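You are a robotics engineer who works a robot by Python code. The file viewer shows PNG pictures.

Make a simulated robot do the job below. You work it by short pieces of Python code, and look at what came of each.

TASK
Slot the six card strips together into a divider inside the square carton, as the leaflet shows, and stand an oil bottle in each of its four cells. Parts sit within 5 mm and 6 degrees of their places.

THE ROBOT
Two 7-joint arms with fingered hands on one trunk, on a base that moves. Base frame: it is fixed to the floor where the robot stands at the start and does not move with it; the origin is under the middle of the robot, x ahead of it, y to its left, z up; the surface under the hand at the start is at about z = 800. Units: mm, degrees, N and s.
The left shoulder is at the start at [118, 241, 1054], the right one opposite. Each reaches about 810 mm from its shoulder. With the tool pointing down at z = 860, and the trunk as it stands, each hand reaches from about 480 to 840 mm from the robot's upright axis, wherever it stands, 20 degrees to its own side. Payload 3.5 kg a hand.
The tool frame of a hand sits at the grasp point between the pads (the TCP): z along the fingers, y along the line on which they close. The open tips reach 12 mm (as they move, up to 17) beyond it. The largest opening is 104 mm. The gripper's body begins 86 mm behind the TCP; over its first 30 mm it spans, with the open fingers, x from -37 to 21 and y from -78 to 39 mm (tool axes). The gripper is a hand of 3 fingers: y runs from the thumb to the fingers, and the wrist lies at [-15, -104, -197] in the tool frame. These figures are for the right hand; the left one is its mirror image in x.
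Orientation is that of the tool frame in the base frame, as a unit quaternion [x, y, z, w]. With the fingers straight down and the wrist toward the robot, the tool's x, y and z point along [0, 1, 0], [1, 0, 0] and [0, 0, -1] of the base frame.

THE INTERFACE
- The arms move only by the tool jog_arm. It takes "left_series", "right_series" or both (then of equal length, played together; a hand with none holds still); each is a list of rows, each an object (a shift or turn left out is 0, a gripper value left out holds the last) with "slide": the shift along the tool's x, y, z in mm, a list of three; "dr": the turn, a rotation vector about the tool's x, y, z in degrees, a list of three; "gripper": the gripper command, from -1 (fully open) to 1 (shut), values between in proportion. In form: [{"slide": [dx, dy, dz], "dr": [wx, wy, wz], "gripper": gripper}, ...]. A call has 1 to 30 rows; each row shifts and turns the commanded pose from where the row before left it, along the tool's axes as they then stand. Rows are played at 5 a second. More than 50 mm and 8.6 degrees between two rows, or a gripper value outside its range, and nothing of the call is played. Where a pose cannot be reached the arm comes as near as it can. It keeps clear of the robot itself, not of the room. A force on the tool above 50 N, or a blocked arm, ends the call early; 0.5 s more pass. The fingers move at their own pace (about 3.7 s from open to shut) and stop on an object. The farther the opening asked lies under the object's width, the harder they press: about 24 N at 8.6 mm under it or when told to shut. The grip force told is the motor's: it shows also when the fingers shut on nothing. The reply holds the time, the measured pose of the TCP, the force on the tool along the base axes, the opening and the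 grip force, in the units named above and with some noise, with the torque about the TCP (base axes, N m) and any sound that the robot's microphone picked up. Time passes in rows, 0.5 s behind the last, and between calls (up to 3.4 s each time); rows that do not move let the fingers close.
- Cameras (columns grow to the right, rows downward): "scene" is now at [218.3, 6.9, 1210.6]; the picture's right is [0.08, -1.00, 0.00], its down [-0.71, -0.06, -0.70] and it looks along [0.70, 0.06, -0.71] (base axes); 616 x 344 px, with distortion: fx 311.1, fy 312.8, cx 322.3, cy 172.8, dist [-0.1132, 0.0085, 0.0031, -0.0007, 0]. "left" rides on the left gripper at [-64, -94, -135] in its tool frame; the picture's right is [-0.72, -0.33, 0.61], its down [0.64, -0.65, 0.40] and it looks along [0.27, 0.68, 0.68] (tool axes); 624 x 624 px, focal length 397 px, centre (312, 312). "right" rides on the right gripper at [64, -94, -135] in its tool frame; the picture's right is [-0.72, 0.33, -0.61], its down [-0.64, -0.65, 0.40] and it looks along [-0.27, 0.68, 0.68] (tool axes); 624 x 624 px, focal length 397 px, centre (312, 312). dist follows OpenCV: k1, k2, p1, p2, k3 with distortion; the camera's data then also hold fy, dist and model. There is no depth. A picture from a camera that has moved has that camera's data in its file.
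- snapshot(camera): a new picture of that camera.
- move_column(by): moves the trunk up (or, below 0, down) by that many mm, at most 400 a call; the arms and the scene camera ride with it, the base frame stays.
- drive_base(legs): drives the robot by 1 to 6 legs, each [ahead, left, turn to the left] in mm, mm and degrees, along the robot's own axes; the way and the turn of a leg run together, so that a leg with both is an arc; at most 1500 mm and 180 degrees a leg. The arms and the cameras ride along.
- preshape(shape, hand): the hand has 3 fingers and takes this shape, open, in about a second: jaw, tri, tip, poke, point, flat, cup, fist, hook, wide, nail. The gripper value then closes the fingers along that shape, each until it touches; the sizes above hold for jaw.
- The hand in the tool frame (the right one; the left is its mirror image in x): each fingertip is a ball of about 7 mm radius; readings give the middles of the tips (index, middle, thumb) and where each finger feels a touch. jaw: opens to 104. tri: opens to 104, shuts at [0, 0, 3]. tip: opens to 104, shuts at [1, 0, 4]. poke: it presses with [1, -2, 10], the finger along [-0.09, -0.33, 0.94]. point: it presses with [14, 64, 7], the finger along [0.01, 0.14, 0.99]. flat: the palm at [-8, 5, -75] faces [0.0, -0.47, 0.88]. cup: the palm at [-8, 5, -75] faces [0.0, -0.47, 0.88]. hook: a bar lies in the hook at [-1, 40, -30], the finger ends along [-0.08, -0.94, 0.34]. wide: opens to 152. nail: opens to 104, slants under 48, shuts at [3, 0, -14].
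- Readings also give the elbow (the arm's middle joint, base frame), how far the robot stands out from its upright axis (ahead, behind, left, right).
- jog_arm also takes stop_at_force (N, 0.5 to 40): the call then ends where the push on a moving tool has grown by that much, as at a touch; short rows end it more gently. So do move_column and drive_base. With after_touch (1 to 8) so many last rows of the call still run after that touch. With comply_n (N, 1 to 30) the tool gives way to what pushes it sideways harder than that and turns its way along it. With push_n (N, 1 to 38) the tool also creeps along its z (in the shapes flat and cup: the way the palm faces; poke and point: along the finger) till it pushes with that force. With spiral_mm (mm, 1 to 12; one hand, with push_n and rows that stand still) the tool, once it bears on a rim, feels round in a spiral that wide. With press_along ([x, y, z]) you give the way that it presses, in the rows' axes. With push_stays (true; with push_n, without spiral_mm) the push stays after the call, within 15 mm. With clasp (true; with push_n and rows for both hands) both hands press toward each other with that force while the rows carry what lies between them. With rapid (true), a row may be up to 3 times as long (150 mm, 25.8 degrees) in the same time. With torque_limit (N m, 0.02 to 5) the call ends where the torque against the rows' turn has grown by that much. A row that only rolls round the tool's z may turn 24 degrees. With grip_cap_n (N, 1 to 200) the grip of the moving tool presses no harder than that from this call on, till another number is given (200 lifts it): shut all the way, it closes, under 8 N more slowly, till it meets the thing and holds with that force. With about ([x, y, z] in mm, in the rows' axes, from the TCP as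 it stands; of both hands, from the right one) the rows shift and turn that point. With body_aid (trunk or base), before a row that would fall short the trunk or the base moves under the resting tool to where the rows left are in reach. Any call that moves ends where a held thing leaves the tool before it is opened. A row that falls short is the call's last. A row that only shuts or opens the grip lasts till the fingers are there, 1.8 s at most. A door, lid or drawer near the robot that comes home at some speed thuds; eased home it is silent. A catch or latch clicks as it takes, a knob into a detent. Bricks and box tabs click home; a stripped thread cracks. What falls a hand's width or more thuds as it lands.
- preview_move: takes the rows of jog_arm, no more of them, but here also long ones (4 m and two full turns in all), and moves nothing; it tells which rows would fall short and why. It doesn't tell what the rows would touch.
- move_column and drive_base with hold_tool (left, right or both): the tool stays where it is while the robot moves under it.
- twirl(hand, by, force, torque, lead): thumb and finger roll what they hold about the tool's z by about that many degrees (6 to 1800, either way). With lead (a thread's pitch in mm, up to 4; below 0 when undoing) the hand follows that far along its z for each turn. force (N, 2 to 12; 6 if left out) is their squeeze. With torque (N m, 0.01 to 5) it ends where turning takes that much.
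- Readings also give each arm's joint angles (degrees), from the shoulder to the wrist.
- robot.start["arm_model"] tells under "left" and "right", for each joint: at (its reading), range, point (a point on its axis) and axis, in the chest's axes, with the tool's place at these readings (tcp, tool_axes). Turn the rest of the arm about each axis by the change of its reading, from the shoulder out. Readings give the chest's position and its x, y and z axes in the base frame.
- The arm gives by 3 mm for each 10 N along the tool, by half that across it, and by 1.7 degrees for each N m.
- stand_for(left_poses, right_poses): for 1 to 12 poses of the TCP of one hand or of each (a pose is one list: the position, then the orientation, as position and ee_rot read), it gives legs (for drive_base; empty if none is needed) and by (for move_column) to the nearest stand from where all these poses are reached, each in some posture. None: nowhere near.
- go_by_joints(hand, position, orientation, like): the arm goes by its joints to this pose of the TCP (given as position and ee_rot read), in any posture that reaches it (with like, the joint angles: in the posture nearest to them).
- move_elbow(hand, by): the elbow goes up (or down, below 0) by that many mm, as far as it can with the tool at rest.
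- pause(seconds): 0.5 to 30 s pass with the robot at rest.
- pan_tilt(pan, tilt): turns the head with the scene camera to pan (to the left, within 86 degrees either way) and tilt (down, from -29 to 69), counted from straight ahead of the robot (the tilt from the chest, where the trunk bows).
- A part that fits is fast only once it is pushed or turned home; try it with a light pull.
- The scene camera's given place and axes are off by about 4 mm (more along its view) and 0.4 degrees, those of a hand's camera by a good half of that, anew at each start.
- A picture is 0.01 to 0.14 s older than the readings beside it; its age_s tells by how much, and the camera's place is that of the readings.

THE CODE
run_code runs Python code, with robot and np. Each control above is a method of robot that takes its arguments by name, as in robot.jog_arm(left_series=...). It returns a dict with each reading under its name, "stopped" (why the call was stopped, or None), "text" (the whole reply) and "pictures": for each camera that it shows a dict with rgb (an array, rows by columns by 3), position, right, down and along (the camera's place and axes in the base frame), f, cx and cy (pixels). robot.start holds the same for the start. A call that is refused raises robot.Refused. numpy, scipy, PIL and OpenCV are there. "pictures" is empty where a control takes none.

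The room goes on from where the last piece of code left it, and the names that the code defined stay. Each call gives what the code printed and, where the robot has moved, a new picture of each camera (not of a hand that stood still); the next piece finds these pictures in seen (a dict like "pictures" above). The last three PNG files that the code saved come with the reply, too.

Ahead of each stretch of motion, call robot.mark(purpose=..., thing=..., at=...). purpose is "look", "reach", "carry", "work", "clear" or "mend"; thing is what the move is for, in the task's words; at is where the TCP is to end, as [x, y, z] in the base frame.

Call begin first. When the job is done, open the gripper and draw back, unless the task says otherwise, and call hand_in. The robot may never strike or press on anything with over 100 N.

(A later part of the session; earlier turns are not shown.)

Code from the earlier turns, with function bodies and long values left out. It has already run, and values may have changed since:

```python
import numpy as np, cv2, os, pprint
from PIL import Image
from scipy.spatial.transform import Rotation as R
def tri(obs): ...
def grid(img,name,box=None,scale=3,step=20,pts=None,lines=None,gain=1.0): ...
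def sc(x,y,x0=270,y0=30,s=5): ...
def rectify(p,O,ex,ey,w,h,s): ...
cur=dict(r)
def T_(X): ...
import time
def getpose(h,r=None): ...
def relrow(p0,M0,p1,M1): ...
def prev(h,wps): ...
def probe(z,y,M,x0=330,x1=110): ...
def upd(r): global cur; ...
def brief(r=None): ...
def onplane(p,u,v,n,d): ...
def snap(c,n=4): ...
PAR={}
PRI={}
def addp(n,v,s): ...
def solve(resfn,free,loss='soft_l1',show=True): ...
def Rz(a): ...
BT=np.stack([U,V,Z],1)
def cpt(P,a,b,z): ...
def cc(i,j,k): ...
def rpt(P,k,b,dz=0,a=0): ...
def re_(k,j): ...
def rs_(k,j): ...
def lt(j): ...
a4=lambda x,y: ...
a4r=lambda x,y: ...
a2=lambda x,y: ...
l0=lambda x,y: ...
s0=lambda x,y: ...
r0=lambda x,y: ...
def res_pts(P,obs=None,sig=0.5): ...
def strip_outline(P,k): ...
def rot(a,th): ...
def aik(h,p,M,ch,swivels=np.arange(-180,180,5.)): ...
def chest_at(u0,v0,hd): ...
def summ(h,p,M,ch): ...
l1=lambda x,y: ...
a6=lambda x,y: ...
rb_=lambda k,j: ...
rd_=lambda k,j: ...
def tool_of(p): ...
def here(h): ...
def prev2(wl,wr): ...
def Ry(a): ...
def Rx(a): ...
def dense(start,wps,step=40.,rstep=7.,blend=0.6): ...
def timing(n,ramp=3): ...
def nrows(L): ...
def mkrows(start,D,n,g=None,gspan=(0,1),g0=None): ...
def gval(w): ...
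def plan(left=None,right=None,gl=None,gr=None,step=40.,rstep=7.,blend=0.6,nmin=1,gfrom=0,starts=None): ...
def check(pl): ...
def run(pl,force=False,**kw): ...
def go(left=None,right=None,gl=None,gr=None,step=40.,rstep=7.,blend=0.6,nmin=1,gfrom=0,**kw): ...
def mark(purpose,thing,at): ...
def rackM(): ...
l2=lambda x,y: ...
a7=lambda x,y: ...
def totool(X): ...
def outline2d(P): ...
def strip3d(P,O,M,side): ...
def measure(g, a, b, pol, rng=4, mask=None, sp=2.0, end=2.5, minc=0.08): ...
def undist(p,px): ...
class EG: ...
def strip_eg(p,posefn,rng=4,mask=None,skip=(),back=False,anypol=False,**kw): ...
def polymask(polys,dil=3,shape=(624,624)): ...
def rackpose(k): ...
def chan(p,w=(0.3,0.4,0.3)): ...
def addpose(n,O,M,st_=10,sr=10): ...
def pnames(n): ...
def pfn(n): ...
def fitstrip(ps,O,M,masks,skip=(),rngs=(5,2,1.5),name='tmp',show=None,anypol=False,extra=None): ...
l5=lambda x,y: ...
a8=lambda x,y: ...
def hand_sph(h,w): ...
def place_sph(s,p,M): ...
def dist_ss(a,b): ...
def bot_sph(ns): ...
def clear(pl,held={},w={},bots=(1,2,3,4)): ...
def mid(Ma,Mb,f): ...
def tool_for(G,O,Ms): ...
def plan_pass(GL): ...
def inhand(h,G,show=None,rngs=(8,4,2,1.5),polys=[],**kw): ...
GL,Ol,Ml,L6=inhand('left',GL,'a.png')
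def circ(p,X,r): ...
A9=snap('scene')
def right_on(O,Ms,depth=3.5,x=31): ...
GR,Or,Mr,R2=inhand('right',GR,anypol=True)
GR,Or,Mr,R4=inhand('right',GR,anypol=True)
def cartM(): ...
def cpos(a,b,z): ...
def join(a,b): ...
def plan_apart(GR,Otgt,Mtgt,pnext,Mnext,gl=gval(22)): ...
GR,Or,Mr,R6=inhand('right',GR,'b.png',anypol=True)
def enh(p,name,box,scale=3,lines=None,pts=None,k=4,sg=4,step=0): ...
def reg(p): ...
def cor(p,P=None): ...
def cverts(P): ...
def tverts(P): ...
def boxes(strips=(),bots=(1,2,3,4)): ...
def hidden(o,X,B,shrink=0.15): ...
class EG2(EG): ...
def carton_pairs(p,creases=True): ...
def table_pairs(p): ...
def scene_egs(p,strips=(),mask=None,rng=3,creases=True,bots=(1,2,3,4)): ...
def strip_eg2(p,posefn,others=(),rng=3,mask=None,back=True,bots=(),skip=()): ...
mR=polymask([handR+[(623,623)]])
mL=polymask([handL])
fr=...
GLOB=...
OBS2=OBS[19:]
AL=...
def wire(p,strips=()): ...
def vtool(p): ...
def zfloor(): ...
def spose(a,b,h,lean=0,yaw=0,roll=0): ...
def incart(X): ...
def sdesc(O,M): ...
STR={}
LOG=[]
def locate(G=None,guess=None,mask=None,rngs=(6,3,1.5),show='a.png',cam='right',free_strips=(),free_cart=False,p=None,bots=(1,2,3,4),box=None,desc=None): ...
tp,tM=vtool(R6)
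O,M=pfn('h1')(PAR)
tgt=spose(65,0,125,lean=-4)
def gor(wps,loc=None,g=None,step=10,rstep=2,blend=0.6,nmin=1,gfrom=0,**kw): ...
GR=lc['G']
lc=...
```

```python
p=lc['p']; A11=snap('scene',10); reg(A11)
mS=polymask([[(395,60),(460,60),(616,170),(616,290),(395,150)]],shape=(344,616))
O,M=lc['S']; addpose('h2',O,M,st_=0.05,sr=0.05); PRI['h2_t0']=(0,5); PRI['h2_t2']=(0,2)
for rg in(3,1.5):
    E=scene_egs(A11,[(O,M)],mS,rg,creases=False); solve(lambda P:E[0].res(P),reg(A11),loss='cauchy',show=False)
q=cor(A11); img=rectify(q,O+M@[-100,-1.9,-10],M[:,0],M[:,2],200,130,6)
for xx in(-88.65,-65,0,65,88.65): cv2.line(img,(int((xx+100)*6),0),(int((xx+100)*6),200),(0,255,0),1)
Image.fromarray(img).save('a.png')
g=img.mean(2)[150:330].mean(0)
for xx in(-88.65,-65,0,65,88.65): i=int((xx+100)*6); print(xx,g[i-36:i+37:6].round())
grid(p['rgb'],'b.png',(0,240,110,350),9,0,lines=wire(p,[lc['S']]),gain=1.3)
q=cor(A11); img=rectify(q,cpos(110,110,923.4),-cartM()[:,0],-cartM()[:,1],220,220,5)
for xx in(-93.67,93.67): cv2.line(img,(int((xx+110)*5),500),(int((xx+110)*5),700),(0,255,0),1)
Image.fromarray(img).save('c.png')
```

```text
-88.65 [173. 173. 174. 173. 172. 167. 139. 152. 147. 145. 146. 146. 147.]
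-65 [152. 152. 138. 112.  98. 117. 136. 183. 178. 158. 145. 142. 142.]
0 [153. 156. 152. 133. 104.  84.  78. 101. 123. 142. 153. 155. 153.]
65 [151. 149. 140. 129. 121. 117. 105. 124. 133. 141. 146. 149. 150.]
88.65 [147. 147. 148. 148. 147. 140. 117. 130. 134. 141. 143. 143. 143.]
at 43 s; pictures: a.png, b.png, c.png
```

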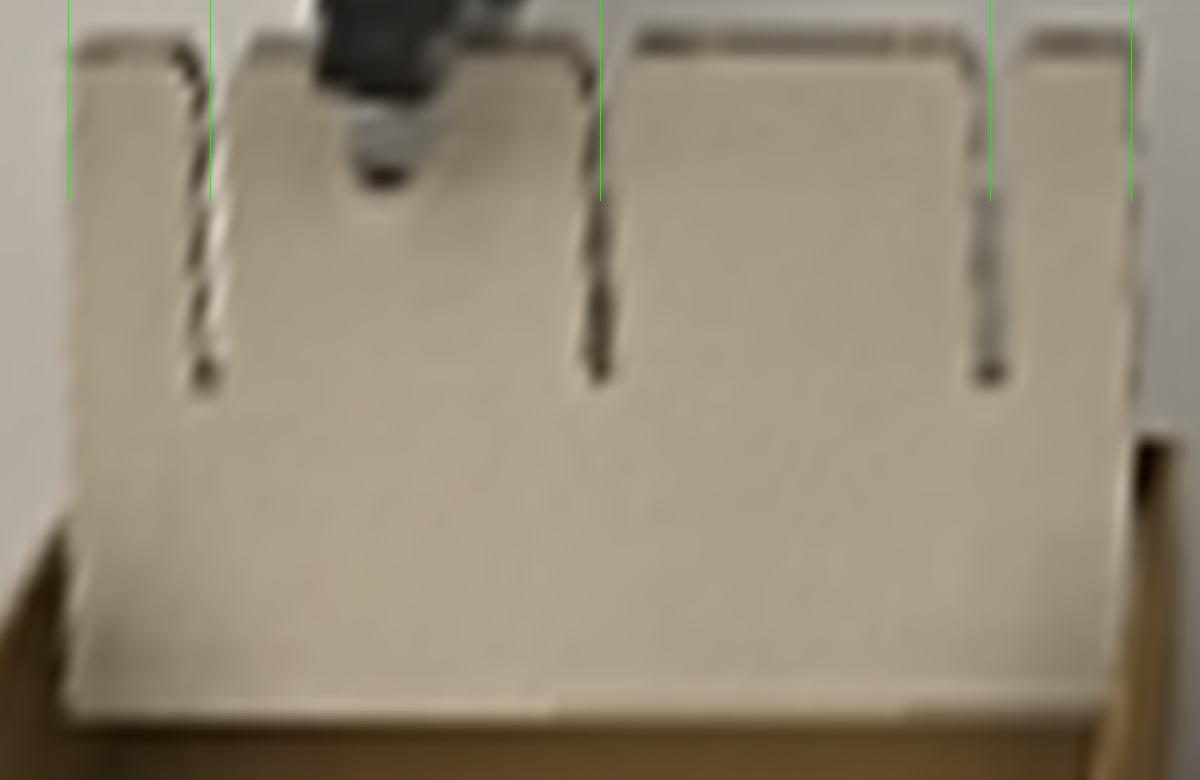

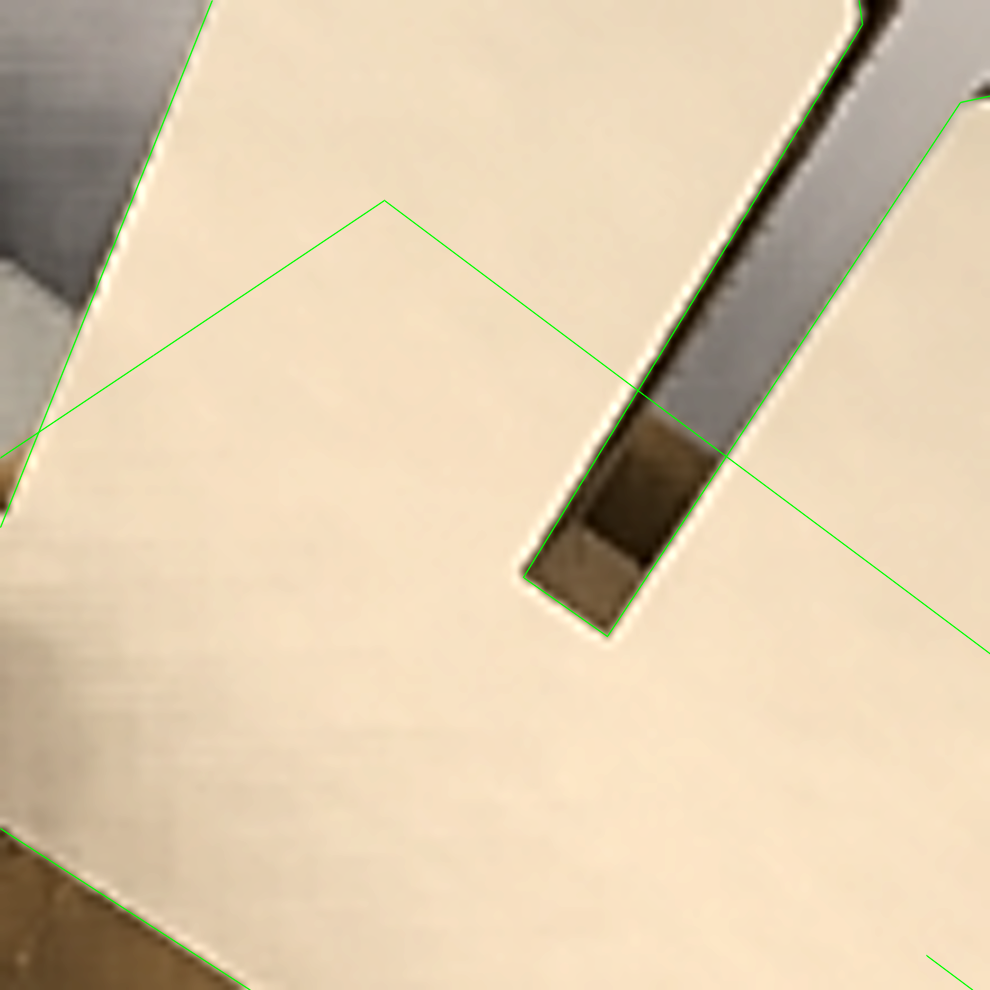

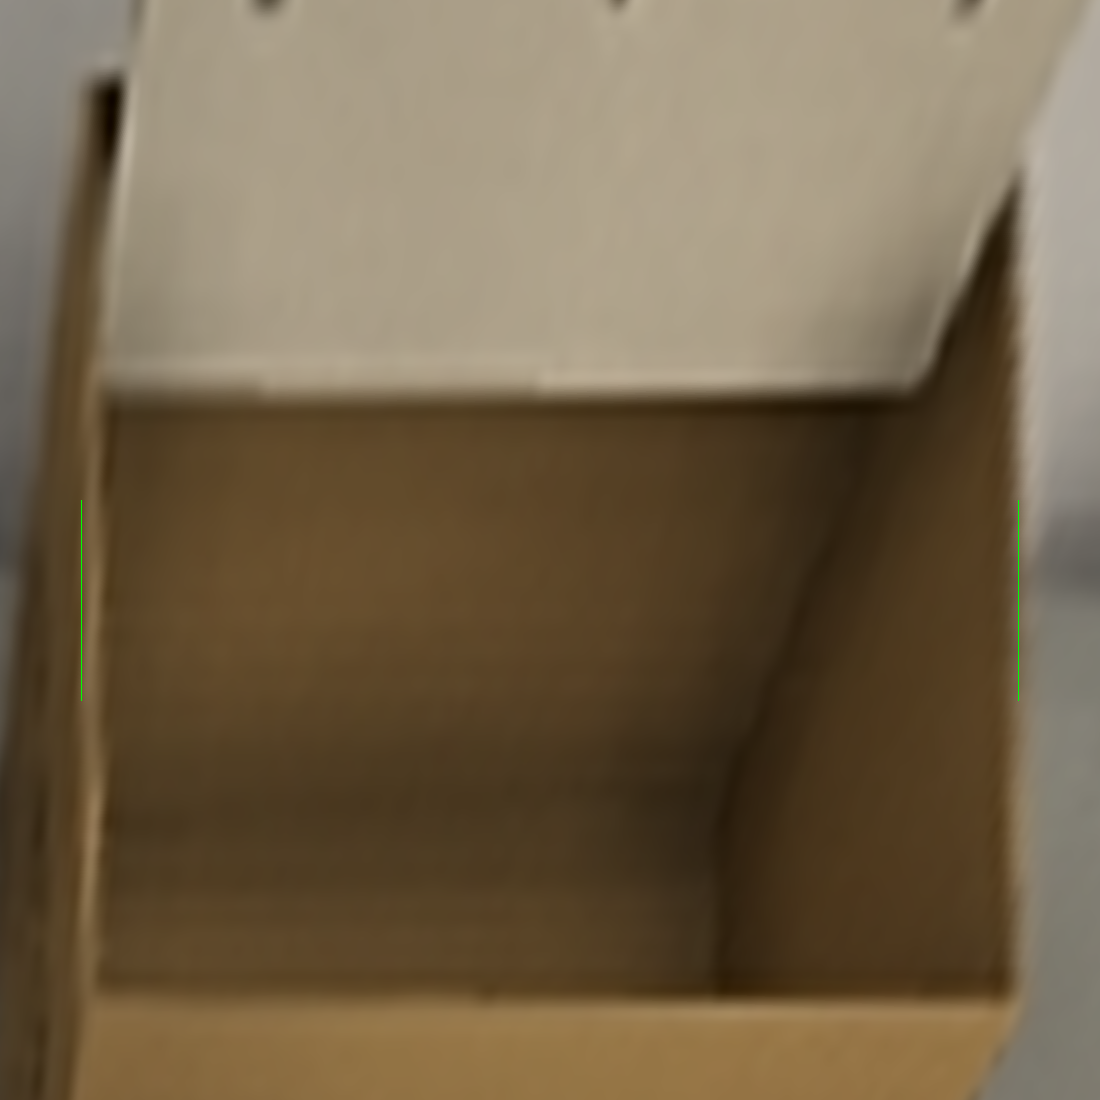

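```python
GR=lc['G']
gor([tool_for(GR,*spose(65,0,88,lean=-4)),tool_for(GR,*spose(65,0,9,lean=-4))],lc,step=5,blend=0.5,stop_at_force=3)
lc=locate(GR,free_cart=True); print(cur['right_contact_force'])
```

```text
fit [(189, 0.18), (104, 0.16), (482, 0.19)] nuis [-1.4, -1.32, 1.15, 0.08, 0.09, -0.08] cart [760.9, 19.66, 0.5]
held foot a=65.14 b=1.05 h=8.58 | top a=57.66 b=-0.78 h=119.00 | yaw=0.06 lean=-3.87 roll=0.95
TCP [58.35, -31.29, 113.99]
in tool [30.2 -1.2 -6.4] [ 3.4  4.2 -2.2]
[-0.6, -0.8, -0.8]
at 47 s; pictures: scene, right, a.png
```

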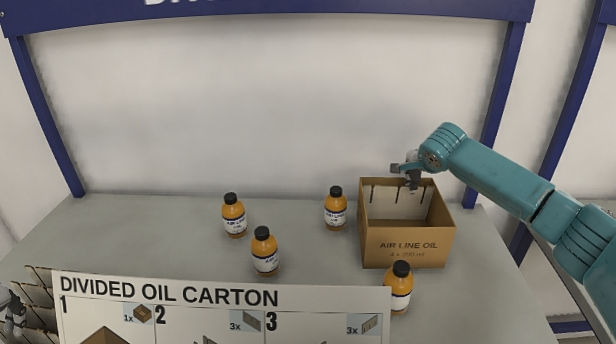

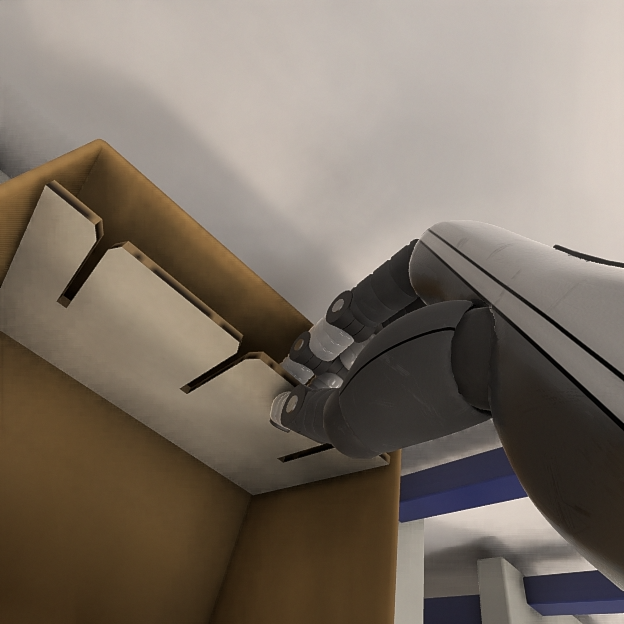

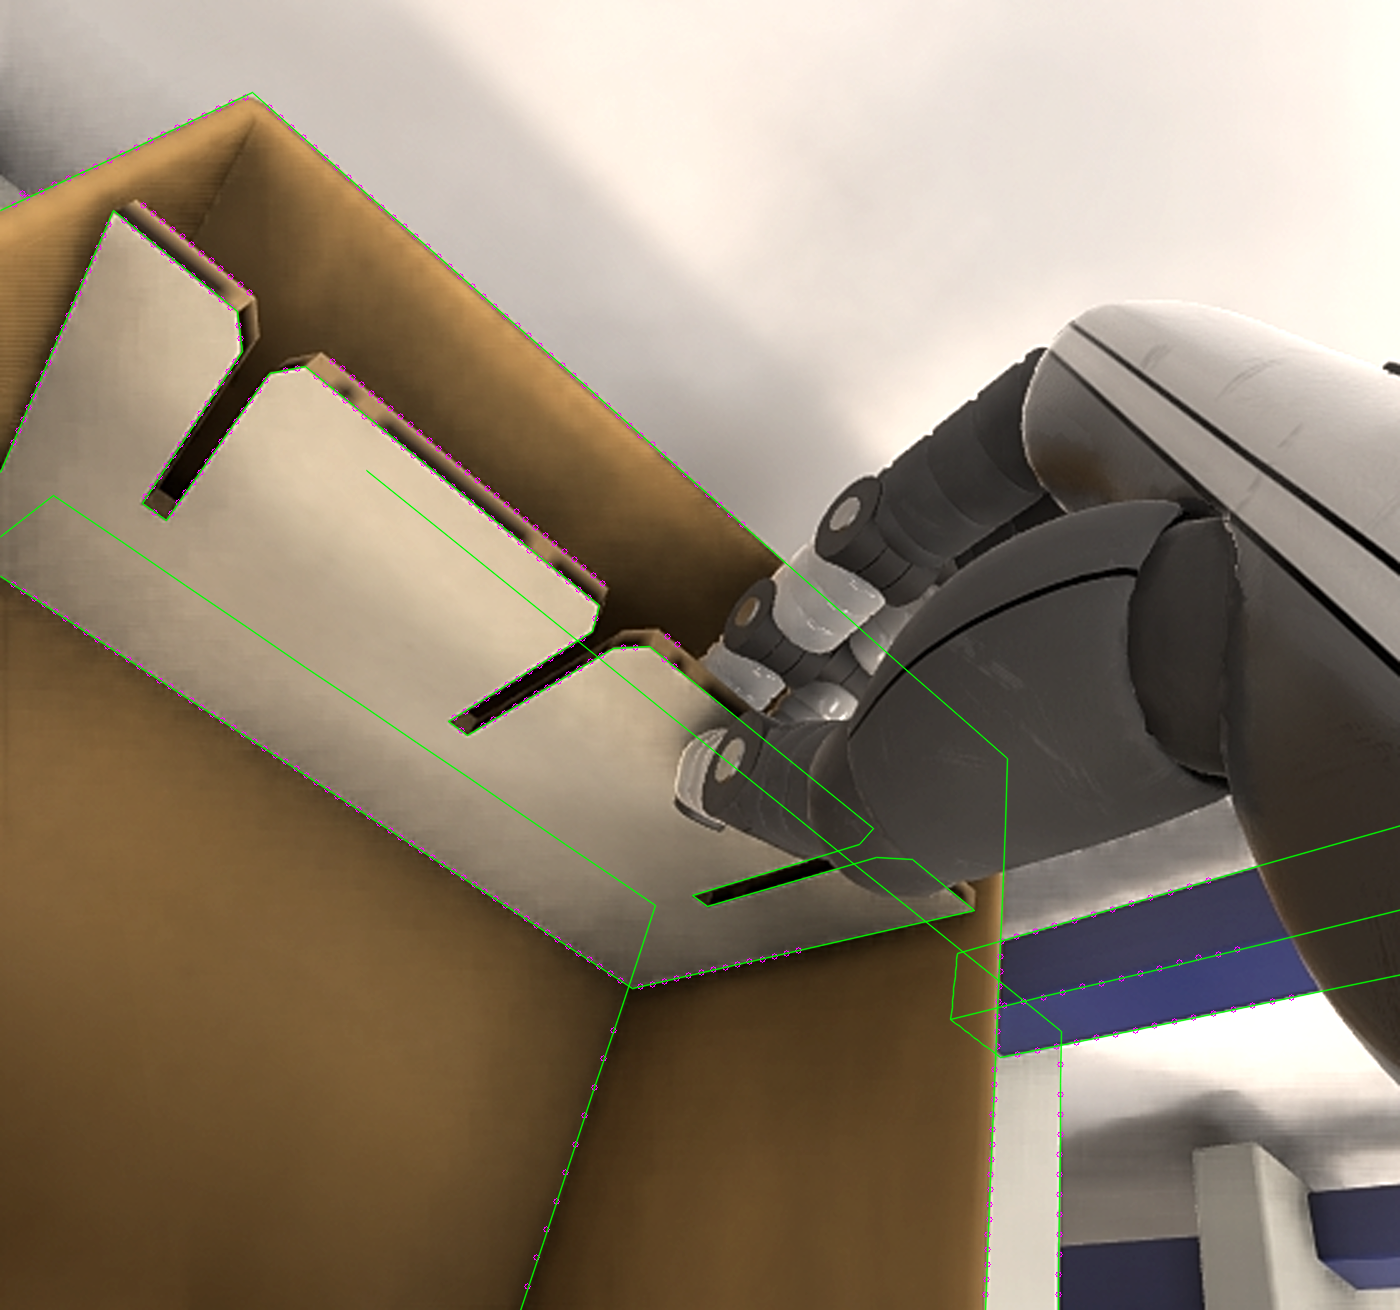

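```python
class Alt:
    def __init__(s,e,m): s.e=e;s.m=m
    def res(s,P):
        P=dict(P); P.update({a:P[b] for a,b in s.m.items()}); return s.e.res(P)
for n,v in(('cu0',761.21),('cv0',19.28),('ca0',0.27)): addp(n,v,5)
m0={'cu':'cu0','cv':'cv0','ca':'ca0'}
BASE=[Alt(e,m0) for e in AL]; BASEF=GLOB+pnames('h1')+fr+['cu0','cv0','ca0']
def addview(lc,name,m=None):
    global BASE,BASEF
    p=lc['p']; addpose(name,*lc['S']); E=lc['E'][:2]+[strip_eg2(p,pfn(name),(),1.5,mR).prune(0.8)]
    BASE=BASE+[Alt(e,m or {}) for e in E]; BASEF=BASEF+reg(p)+pnames(name)
addview(LOG[0],'h3',m0); addview(LOG[-1],'h4')
PRI['cw']=(3.8,0.3);PRI['cf']=(3.8,0.6)
t0=time.time(); s=solve(lambda P:np.concatenate([res_pts(P,OBS2)]+[e.res(P) for e in BASE]),BASEF,loss='soft_l1',show=False)
print(time.time()-t0,{n:round(PAR[n],2) for n in GLOB+['cu0','cv0','ca0']})
print(sdesc(*pfn('h4')(PAR)))
p=LOG[-1]['p']; q=cor(p); img=rectify(q,cpos(105,105,PAR['zt']+PAR['cH']),-cartM()[:,0],-cartM()[:,1],50,60,20)
for xx in range(0,50,5):
    for zz in range(0,60,5): cv2.drawMarker(img,(xx*20,zz*20),(0,255,255),cv2.MARKER_CROSS,5,1)
Image.fromarray(np.clip(img*1.5,0,255).astype(np.uint8)).save('a.png')
```

```text
13.423177719116211 {'scene_t0': -1.4, 'scene_t1': 0.31, 'scene_t2': 1.07, 'scene_r0': -0.6, 'scene_r1': -0.03, 'scene_r2': 0.15, 'left_t0': -1.06, 'left_t1': 0.35, 'left_t2': -1.72, 'left_r0': 0.23, 'left_r1': -0.01, 'left_r2': -0.06, 'right_t0': 0.11, 'right_t1': -0.97, 'right_t2': 1.09, 'right_r0': -0.03, 'right_r1': -0.08, 'right_r2': 0.02, 'cu': 760.67, 'cv': 19.27, 'ca': 0.43, 'cW': 187.22, 'zt': 800.26, 'cH': 123.41, 'cw': 3.64, 'cf': 2.98, 'pu': 880.99, 'pv': -225.6, 'pw': 27.44, 'pd': 24.57, 'ta': -1.11, 'tv': -260.35, 'tu': 908.54, 'ru': 330.77, 'rv': 702.21, 'ra': -1.2, 'rp': 40.22, 'rz':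 921.14, 'lu': 417.64, 'lv': 331.67, 'la': -0.29, 'lz': 1064.62, 'lW': 421.65, 'sL': 177.22, 'sH': 110.36, 'sD': 55.56, 'sT': 3.87, 'sw': 4.52, 'sm': 10.71, 'sc': 6.13, 'cu0': 760.79, 'cv0': 19.29, 'ca0': 0.23}
foot a=64.98 b=1.15 h=8.91 | top a=57.72 b=-0.86 h=119.01 | yaw=-0.00 lean=-3.77 roll=1.04
at 47 s; pictures: a.png
```

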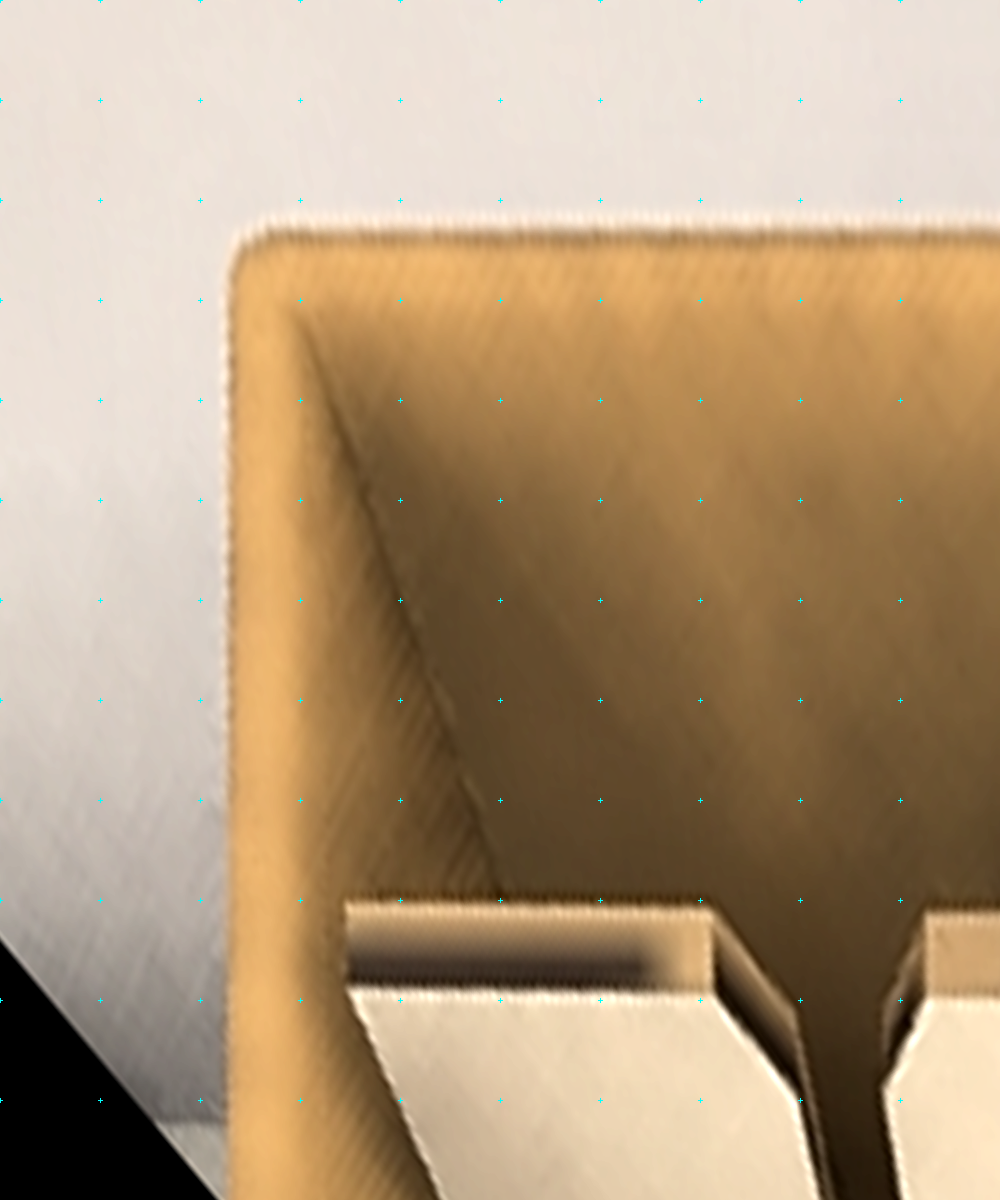

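```python
PAR['sT']=3.95
lc=locate(lc['G'],p=LOG[-1]['p'],show=None); GR=lc['G']
gor([tool_for(GR,*spose(65,0,2.0,lean=-4))],lc,step=3,rstep=0.5,stop_at_force=3)
lc=locate(GR,free_cart=True,show=None); print(cur['right_contact_force'])
```

```text
fit [(190, 0.13), (103, 0.15), (481, 0.1)] nuis [-0.53, -0.52, 1.03, 0.06, 0.02, -0.05] cart [760.67, 19.27, 0.43]
held foot a=65.03 b=1.14 h=8.87 | top a=57.77 b=-0.85 h=118.97 | yaw=0.00 lean=-3.77 roll=1.04
TCP [58.11, -31.75, 113.92]
in tool [30.6 -0.9 -6.4] [ 3.4  4.3 -2.2]
fit [(194, 0.14), (96, 0.13), (481, 0.11)] nuis [0.59, 0.59, 0.03, 0.0, -0.01, -0.15] cart [760.82, 19.18, 0.38]
held foot a=66.36 b=0.10 h=2.64 | top a=58.13 b=0.01 h=112.70 | yaw=-0.08 lean=-4.28 roll=0.04
TCP [58.53, -30.97, 108.17]
in tool [30.6 -0.9 -6.4] [ 3.4  4.2 -2.2]
[0.3, -0.5, 0.1]
at 48 s; pictures: scene, right
```

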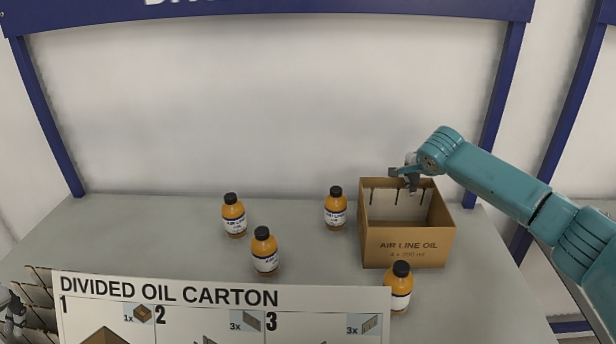

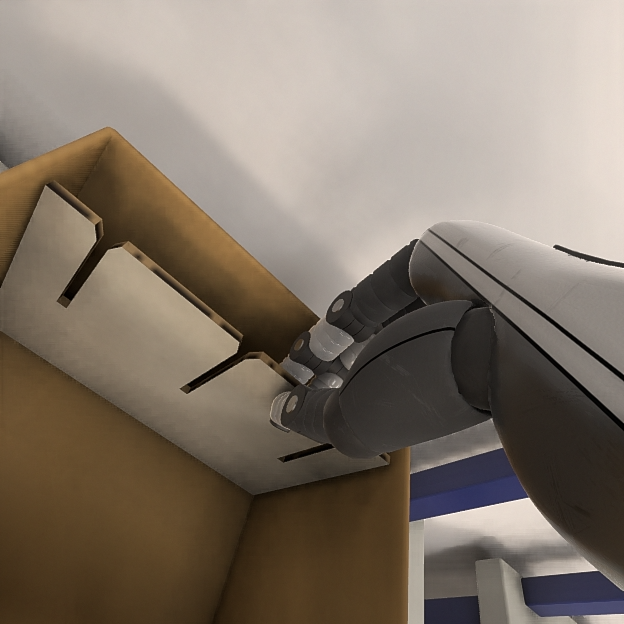

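```python
def shift(lc,da=0,db=0,dh=0,n=2,**kw):
    tp,tM=lc['tool']; d=tM.T@(BT@Rz(PAR['ca'])@np.array([da,db,dh]))/n
    return upd(robot.jog_arm(right_series=[{'slide':[float(x) for x in d]}]*n,**kw))
shift(lc,-1.3,-0.1,-1.4)
lc=locate(lc['G'],show=None)
```

```text
fit [(197, 0.14), (92, 0.2), (480, 0.11)] nuis [-0.19, 0.55, -0.09, 0.04, -0.02, -0.07] cart [760.82, 19.18, 0.38]
held foot a=64.03 b=0.59 h=1.43 | top a=55.71 b=0.46 h=111.48 | yaw=-0.08 lean=-4.32 roll=0.06
TCP [56.13, -30.52, 106.95]
in tool [30.6 -0.9 -6.4] [ 3.4  4.2 -2.2]
at 49 s; pictures: scene
```

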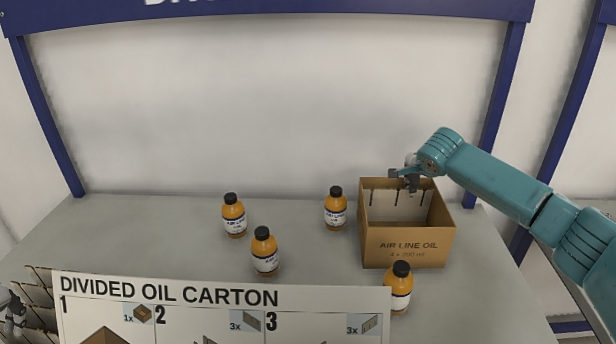

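```python
shift(lc,0.6,-0.3,-1.9)
lc=locate(lc['G'],show=None); print(cur['right_contact_force'])
```

```text
fit [(196, 0.15), (95, 0.18), (480, 0.11)] nuis [0.25, 1.11, 1.15, -0.0, -0.06, 0.02] cart [760.82, 19.18, 0.38]
held foot a=65.15 b=0.19 h=0.82 | top a=56.84 b=0.42 h=110.87 | yaw=-0.08 lean=-4.32 roll=-0.12
TCP [57.25, -30.59, 106.37]
in tool [30.7 -0.9 -6.4] [ 3.2  4.3 -2.2]
[0.5, 0.6, -0.2]
at 50 s; pictures: scene
```

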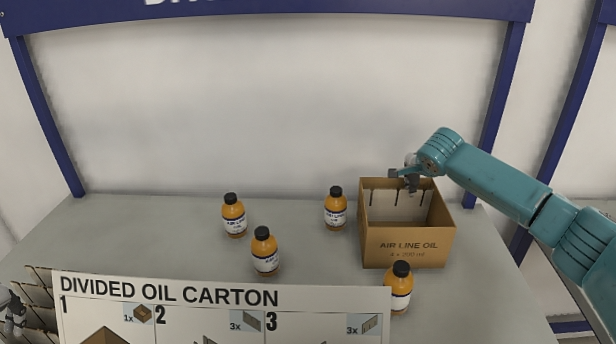

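```python
upd(robot.jog_arm(right_series=[{'gripper':gval(8)}]))
print(cur['right_grip_width'],cur['right_grasp_force'],cur['right_fingertips'],cur.get('right_touch'))
lc=locate(guess=lc['S'],free_cart=True)
```

```text
5.3 0.0 [[6.8, 9.8, 4.4], [-9.8, 10.8, 3.9], [-0.4, -12.7, 3.3]] None
fit [(199, 0.14), (91, 0.17), (342, 0.24)] nuis [0.22, 1.04, 1.03, 0.0, -0.07, 0.04] cart [762.72, 18.78, 0.83]
held foot a=62.99 b=0.59 h=4.95 | top a=52.40 b=0.20 h=114.80 | yaw=-0.29 lean=-5.51 roll=0.18
TCP [54.78, -30.47, 105.88]
in tool [ 30.   -2.4 -11. ] [ 3.6  3.1 -2.9]
at 51 s; pictures: scene, right, a.png
```

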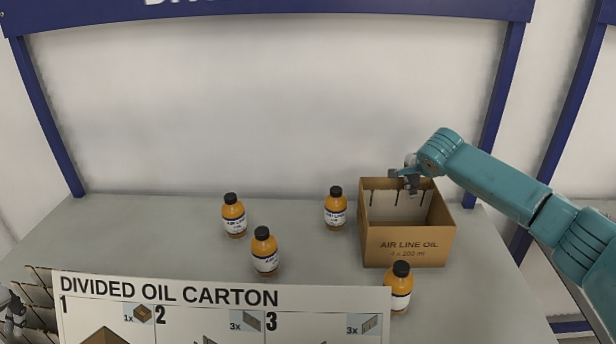

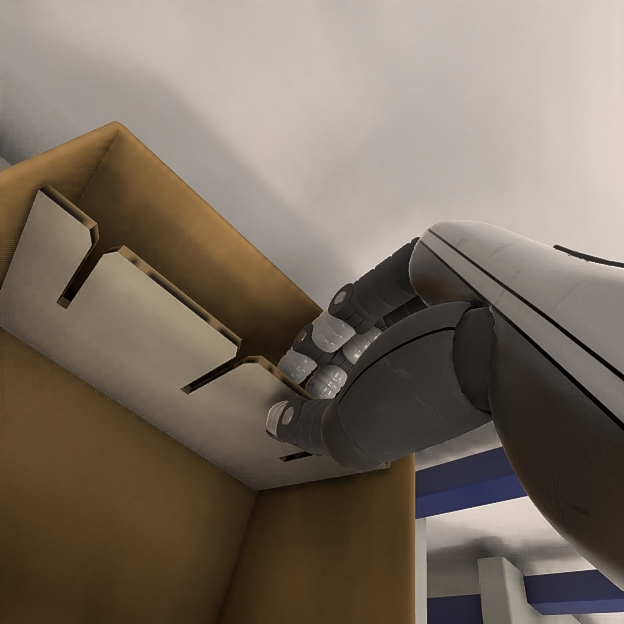

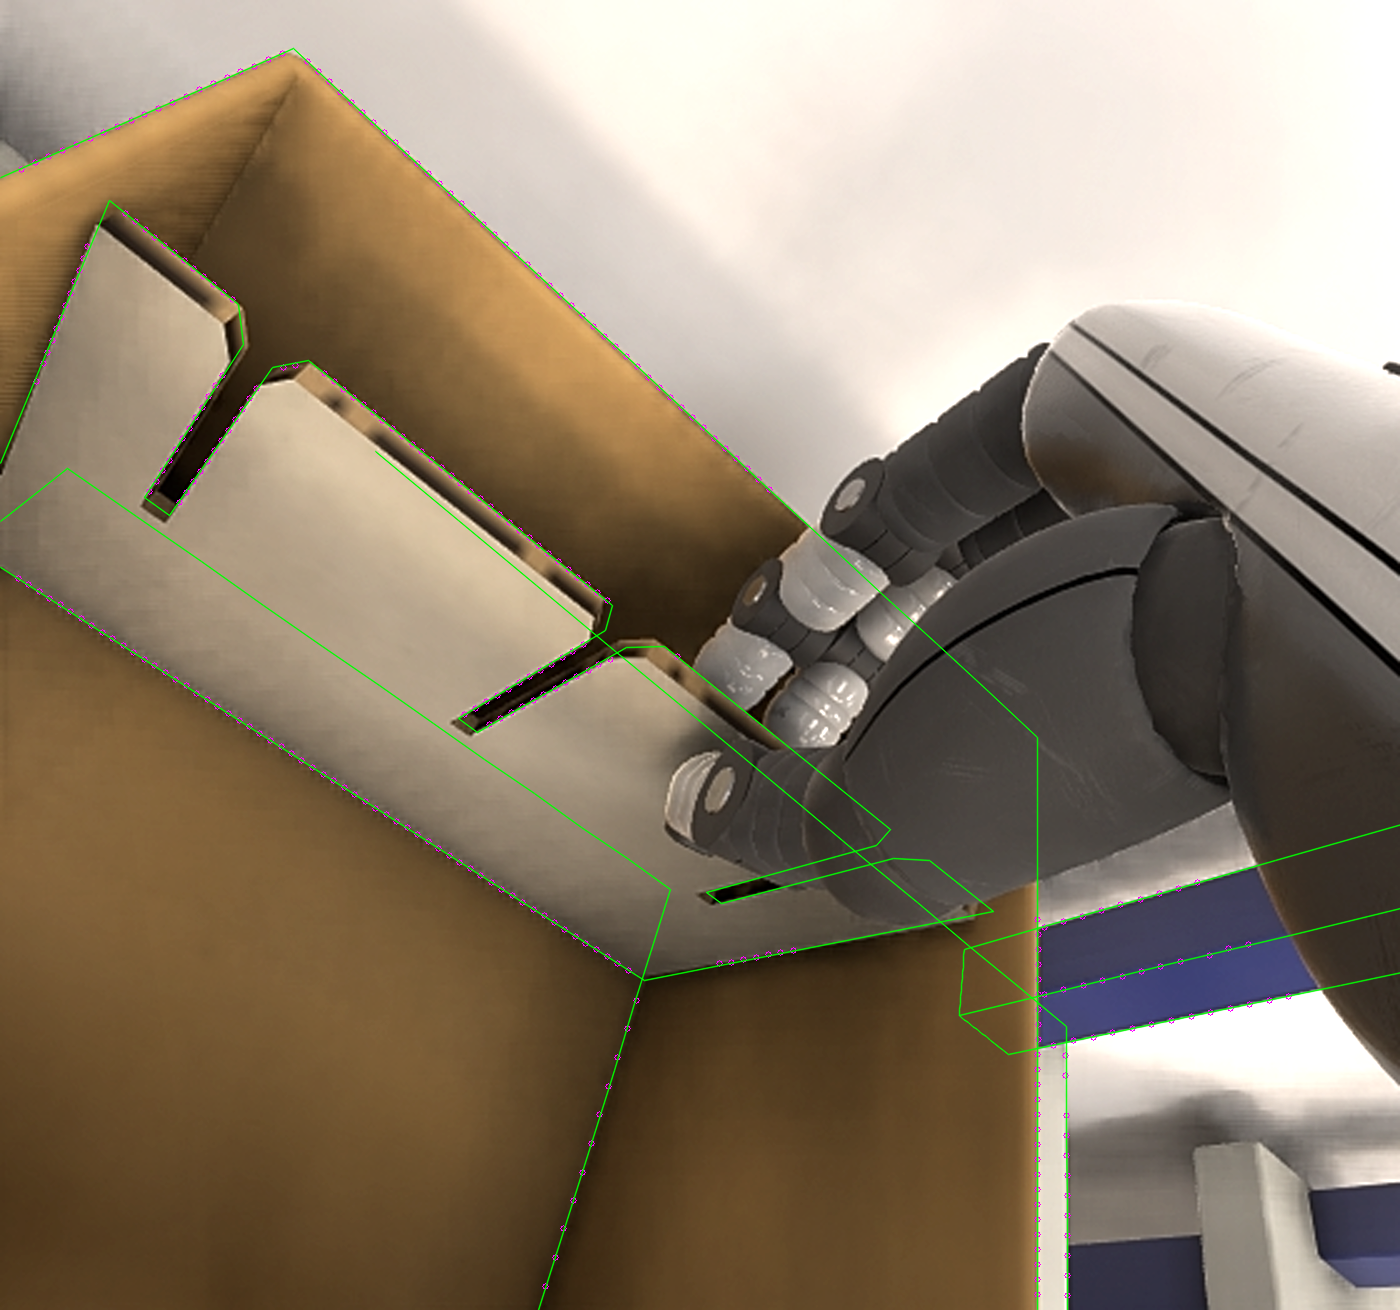

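```python
PAR['cf']=3.65
def stand_pose(a,b,lean,yaw=0): return spose(a,b,abs(np.sin(np.radians(lean)))*2,lean=lean,yaw=yaw)
def search_lean(p,a0,b0,leans,das=(-2,-1,0,1,2),yaw=0,mask=None):
    best=[]
    for da in das:
        for ln in leans:
            S_=stand_pose(a0+da,b0,ln,yaw); e=strip_eg2(p,lambda P:S_,list(STR.values()),1.5,mR if mask is None else mask); best.append((len(e.px),a0+da,ln))
    best.sort(reverse=True); print(best[:3]); return stand_pose(best[0][1],b0,best[0][2],yaw)
p=lc['p']; g_=search_lean(p,65,0.3,np.arange(-8,-3,0.4))
lc=locate(guess=g_,p=p,rngs=(3,2,1.5),free_cart=True)
grid(p['rgb'],'b.png',(250,270,390,470),6,10,gain=1.8)
grid(LOG[-3]['p']['rgb'],'c.png',(250,270,390,470),6,10,gain=1.8)
```

```text
[(486, 65, np.float64(-6.799999999999999)), (429, 66, np.float64(-7.199999999999999)), (410, 65, np.float64(-6.399999999999999))]
fit [(196, 0.21), (93, 0.18), (450, 0.12)] nuis [-0.64, 0.66, 0.59, -0.01, 0.04, 0.03] cart [762.5, 19.45, 0.84]
held foot a=65.19 b=0.07 h=0.29 | top a=52.15 b=0.42 h=109.88 | yaw=-0.06 lean=-6.79 roll=-0.19
TCP [54.76, -30.44, 105.25]
in tool [30.4 -3.3 -6.9] [ 3.4  1.8 -2.7]
at 51 s; pictures: a.png, b.png, c.png
```

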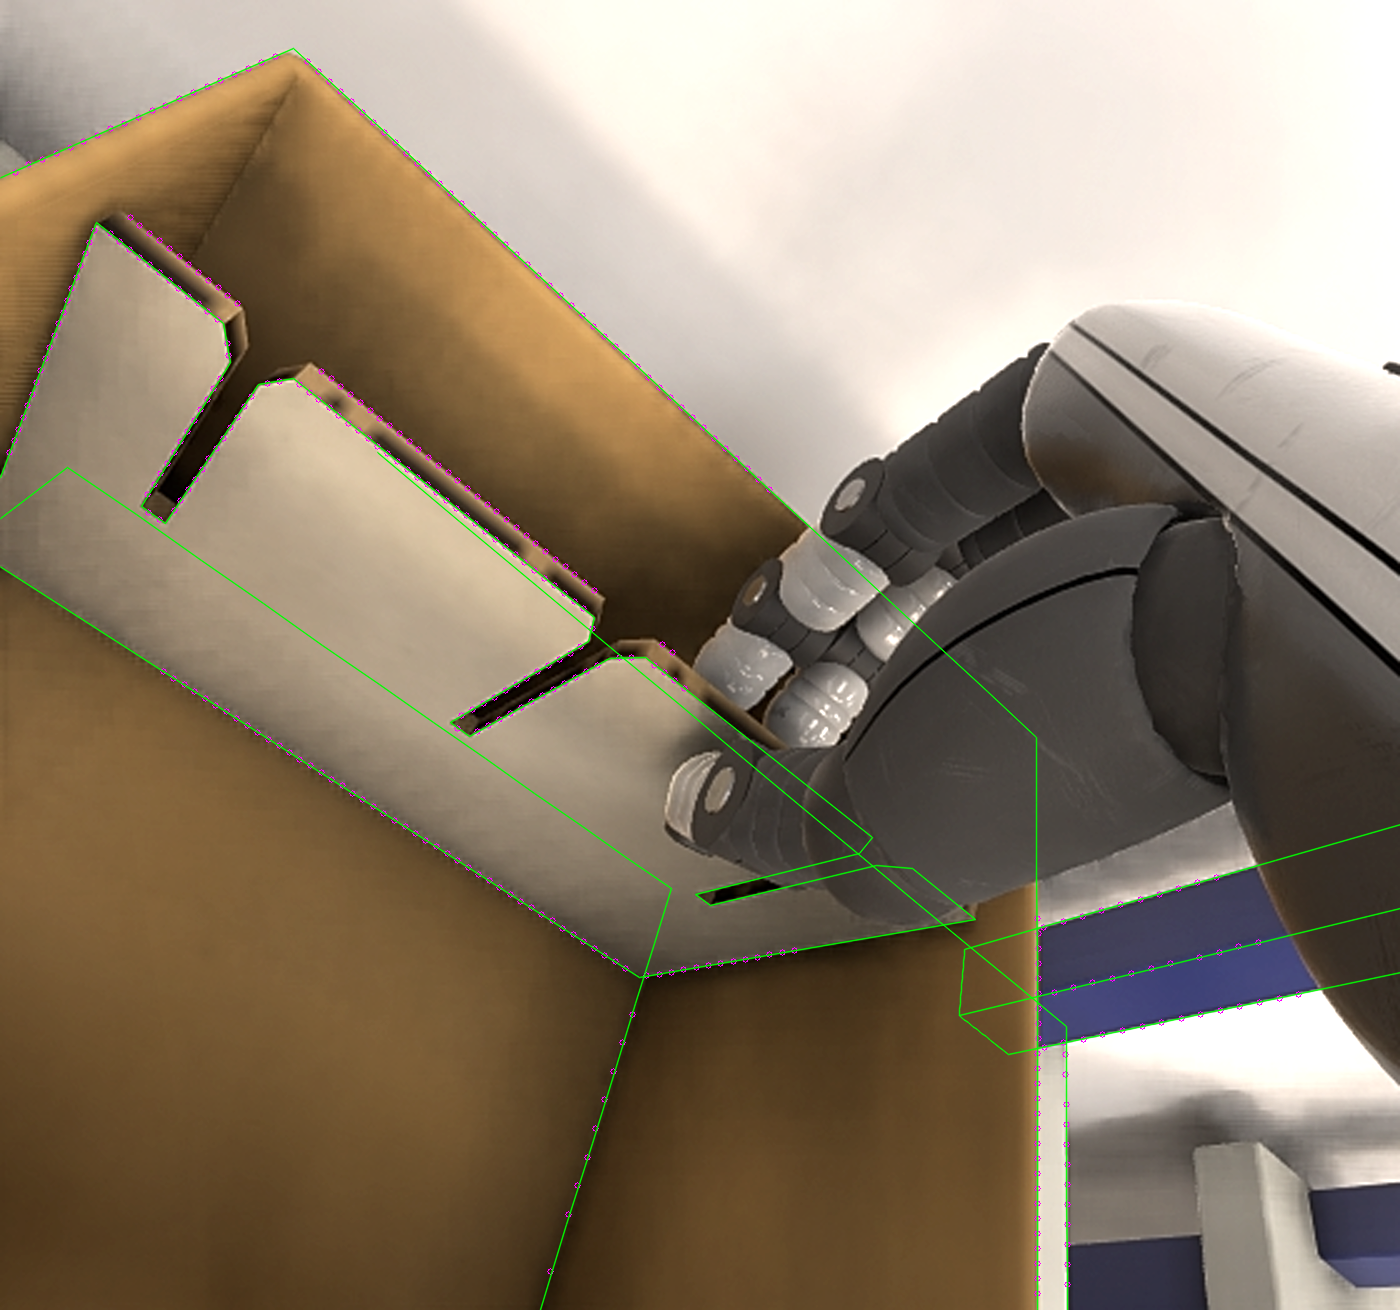

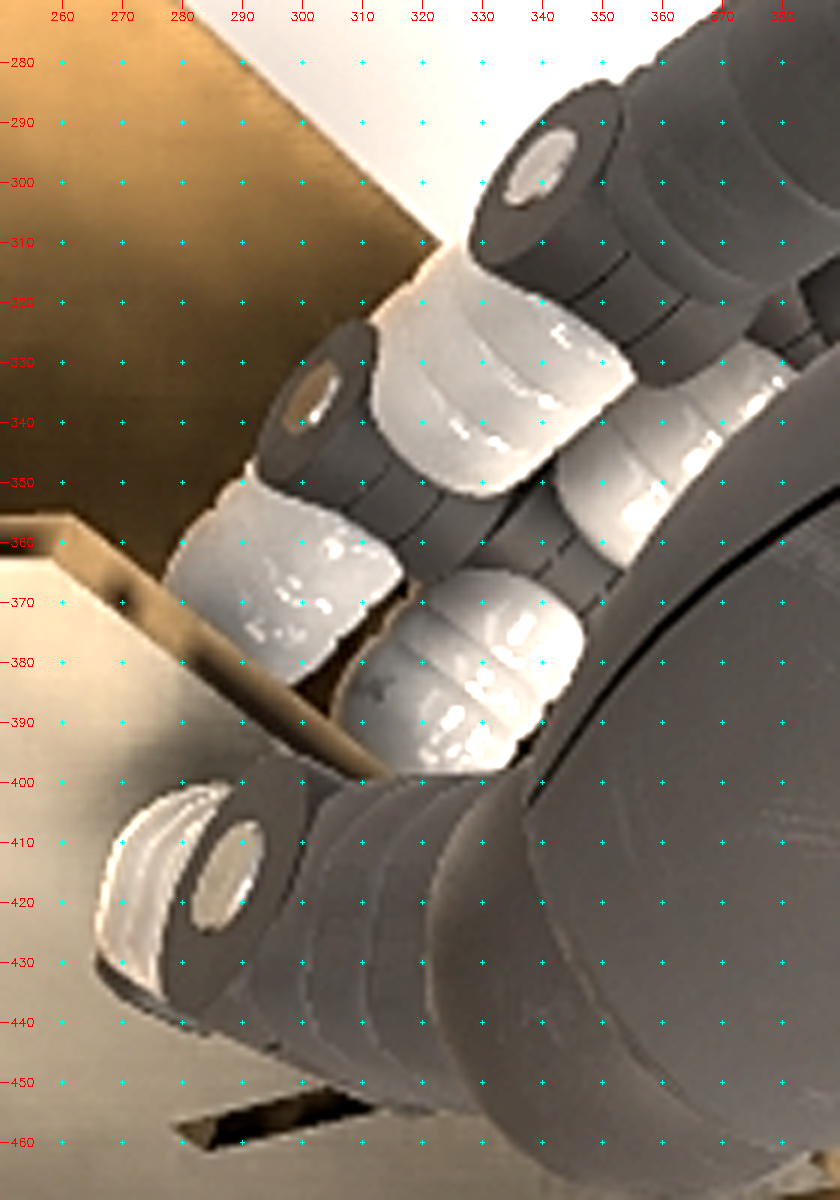

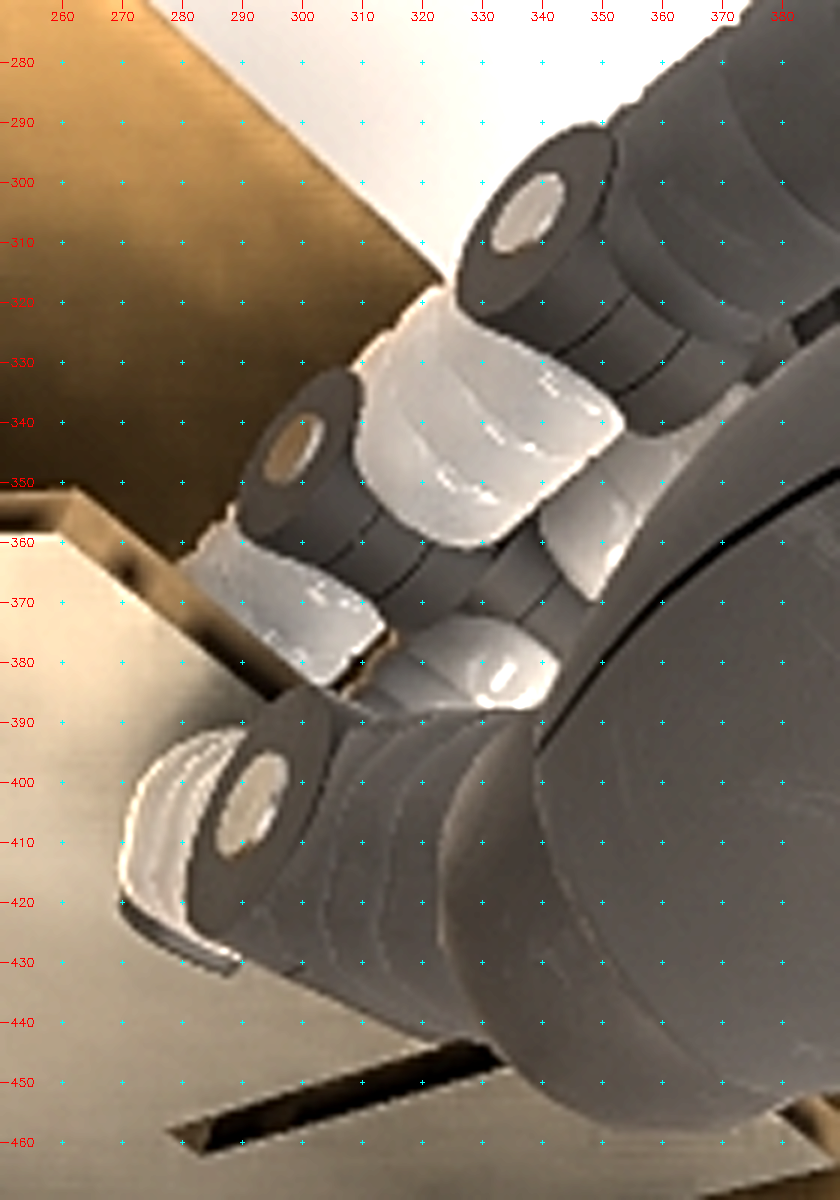

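```python
tp,tM=lc['tool']; q=cor(p); J={}
for n,px,xp in[('DIP',(301.5,335.7),13.1),('PIP',(339.7,297.3),14.5),('IP',(287.5,415.3),7.6),('DIP0',(298.5,344.3),13.1),('PIP0',(337.7,305),14.5),('IP0',(291.7,403.7),7.6)]:
    X=onplane(q,*px,tM[:,0],tp@tM[:,0]+xp); J[n]=totool(X); print(n,J[n],incart(X))
for t in cur['right_fingertips']: print('tip',incart(tp+tM@np.array(t)))
print(R.from_matrix(cartM().T@tM).as_euler('ZXY',degrees=True), 'rim h',PAR['cH']-PAR['cf'])
def outer(tp,tM,chain,sg,hr):
    m=-1e9
    for (a,ra),(b,rb) in zip(chain[:-1],chain[1:]):
        for f in np.linspace(0,1,25):
            c=incart(tp+tM@(np.array(a)*(1-f)+np.array(b)*f)); r_=ra*(1-f)+rb*f; dz=max(0,c[2]-hr)
            if dz<r_: m=max(m,sg*c[0]+np.sqrt(r_*r_-dz*dz))
    return m
FING=[([-3,10.2,4],7),([-3,*J['DIP'][1:]],7.3),([-3,*J['PIP'][1:]],8)]
print('outer now',outer(tp,tM,FING,1,119.8))
for th in (0,8,12,16,20):
    M2=cartM()@Rz(1)@Rx(-8.6-th)@Ry(-1.5); thumb=np.array([0,-12.5,3]); p2=cpos(65-2-7.3-1,-30.5,99)-M2@thumb
    print(th,'finger tip',incart(p2+M2@[6,9.8,4]),incart(p2+M2@[-10.5,10.5,3.7]),'outer',outer(p2,M2,FING,1,119.8))
```

```text
DIP [13.1 21.4 -6. ] [ 75.7 -18.  113.7]
PIP [ 14.5  31.6 -29.4] [ 82.4 -15.6 138.2]
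IP [  7.6 -20.6 -15. ] [ 32.6 -21.  116.6]
DIP0 [13.1 15.3 -7.4] [ 69.5 -17.6 114.1]
PIP0 [ 14.5  25.6 -30.7] [ 76.4 -15.2 138.6]
IP0 [  7.6 -15.1 -14.2] [ 38.2 -21.3 116.6]
tip [ 65.5 -24.4 102. ]
tip [ 65.5 -40.9 103.6]
tip [ 42.7 -30.5 100.1]
[ 2.6 -8.6 -3.2] rim h 119.76145117684757
outer now 84.03199176178711
0 finger tip [  77.   -24.9 -702.7] [  77.3  -41.4 -701.9] outer 101.3971942147213
8 finger tip [  76.5  -24.9 -699.6] [  76.7  -41.4 -698.7] outer 95.63023911871637
12 finger tip [  76.1  -24.9 -698.1] [  76.2  -41.4 -697.2] outer 92.4986008983957
16 finger tip [  75.6  -24.9 -696.7] [  75.6  -41.4 -695.7] outer 89.22160409765611
20 finger tip [  74.9  -24.9 -695.3] [  74.9  -41.4 -694.3] outer 87.35756591123432
at 51 s; pictures: none, as the robot has not moved
```

```python
grid(L6['rgb'],'a.png',(0,470,220,624),6,10,gain=1.8)
tp2,tM2=tool_of(R2); qL=cor(L6); qS=cor(A9); a9=lambda x,y: sc(x,y,100,0,8)
for n,a,b in[('idx DIP',(147,517),a9(392,525)),('idx PIP',(78,531),a9(281,427)),('mid DIP',(135,558),None),('mid PIP',(55,594),a9(158,293))]:
    xp=13.5 if n[0]=='i' else -4
    print(n,tM2.T@(onplane(qL,*a,tM2[:,0],tp2@tM2[:,0]+xp)-tp2), tM2.T@(tri([(qL,*a),(qS,*b)])[0]-tp2) if b else '')
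print(tM2.T@(qL['position']-tp2),tM2.T@(qS['position']-tp2))
grid(R4['rgb'],'b.png',(30,150,250,390),5,10,gain=1.8)
```

```text
idx DIP [13.5 28.3 -8.4] [12.7 27.  -7.6]
idx PIP [ 13.5  34.9 -31.4] [ 14.9  34.5 -31.1]
mid DIP [-4.  36.5 -5.6] 
mid PIP [ -4.   48.4 -30.7] [ -4.4  47.2 -30.1]
[176.  100.9 -59.1] [ 194.5  -14.1 -284.7]
at 51 s; pictures: a.png, b.png
```

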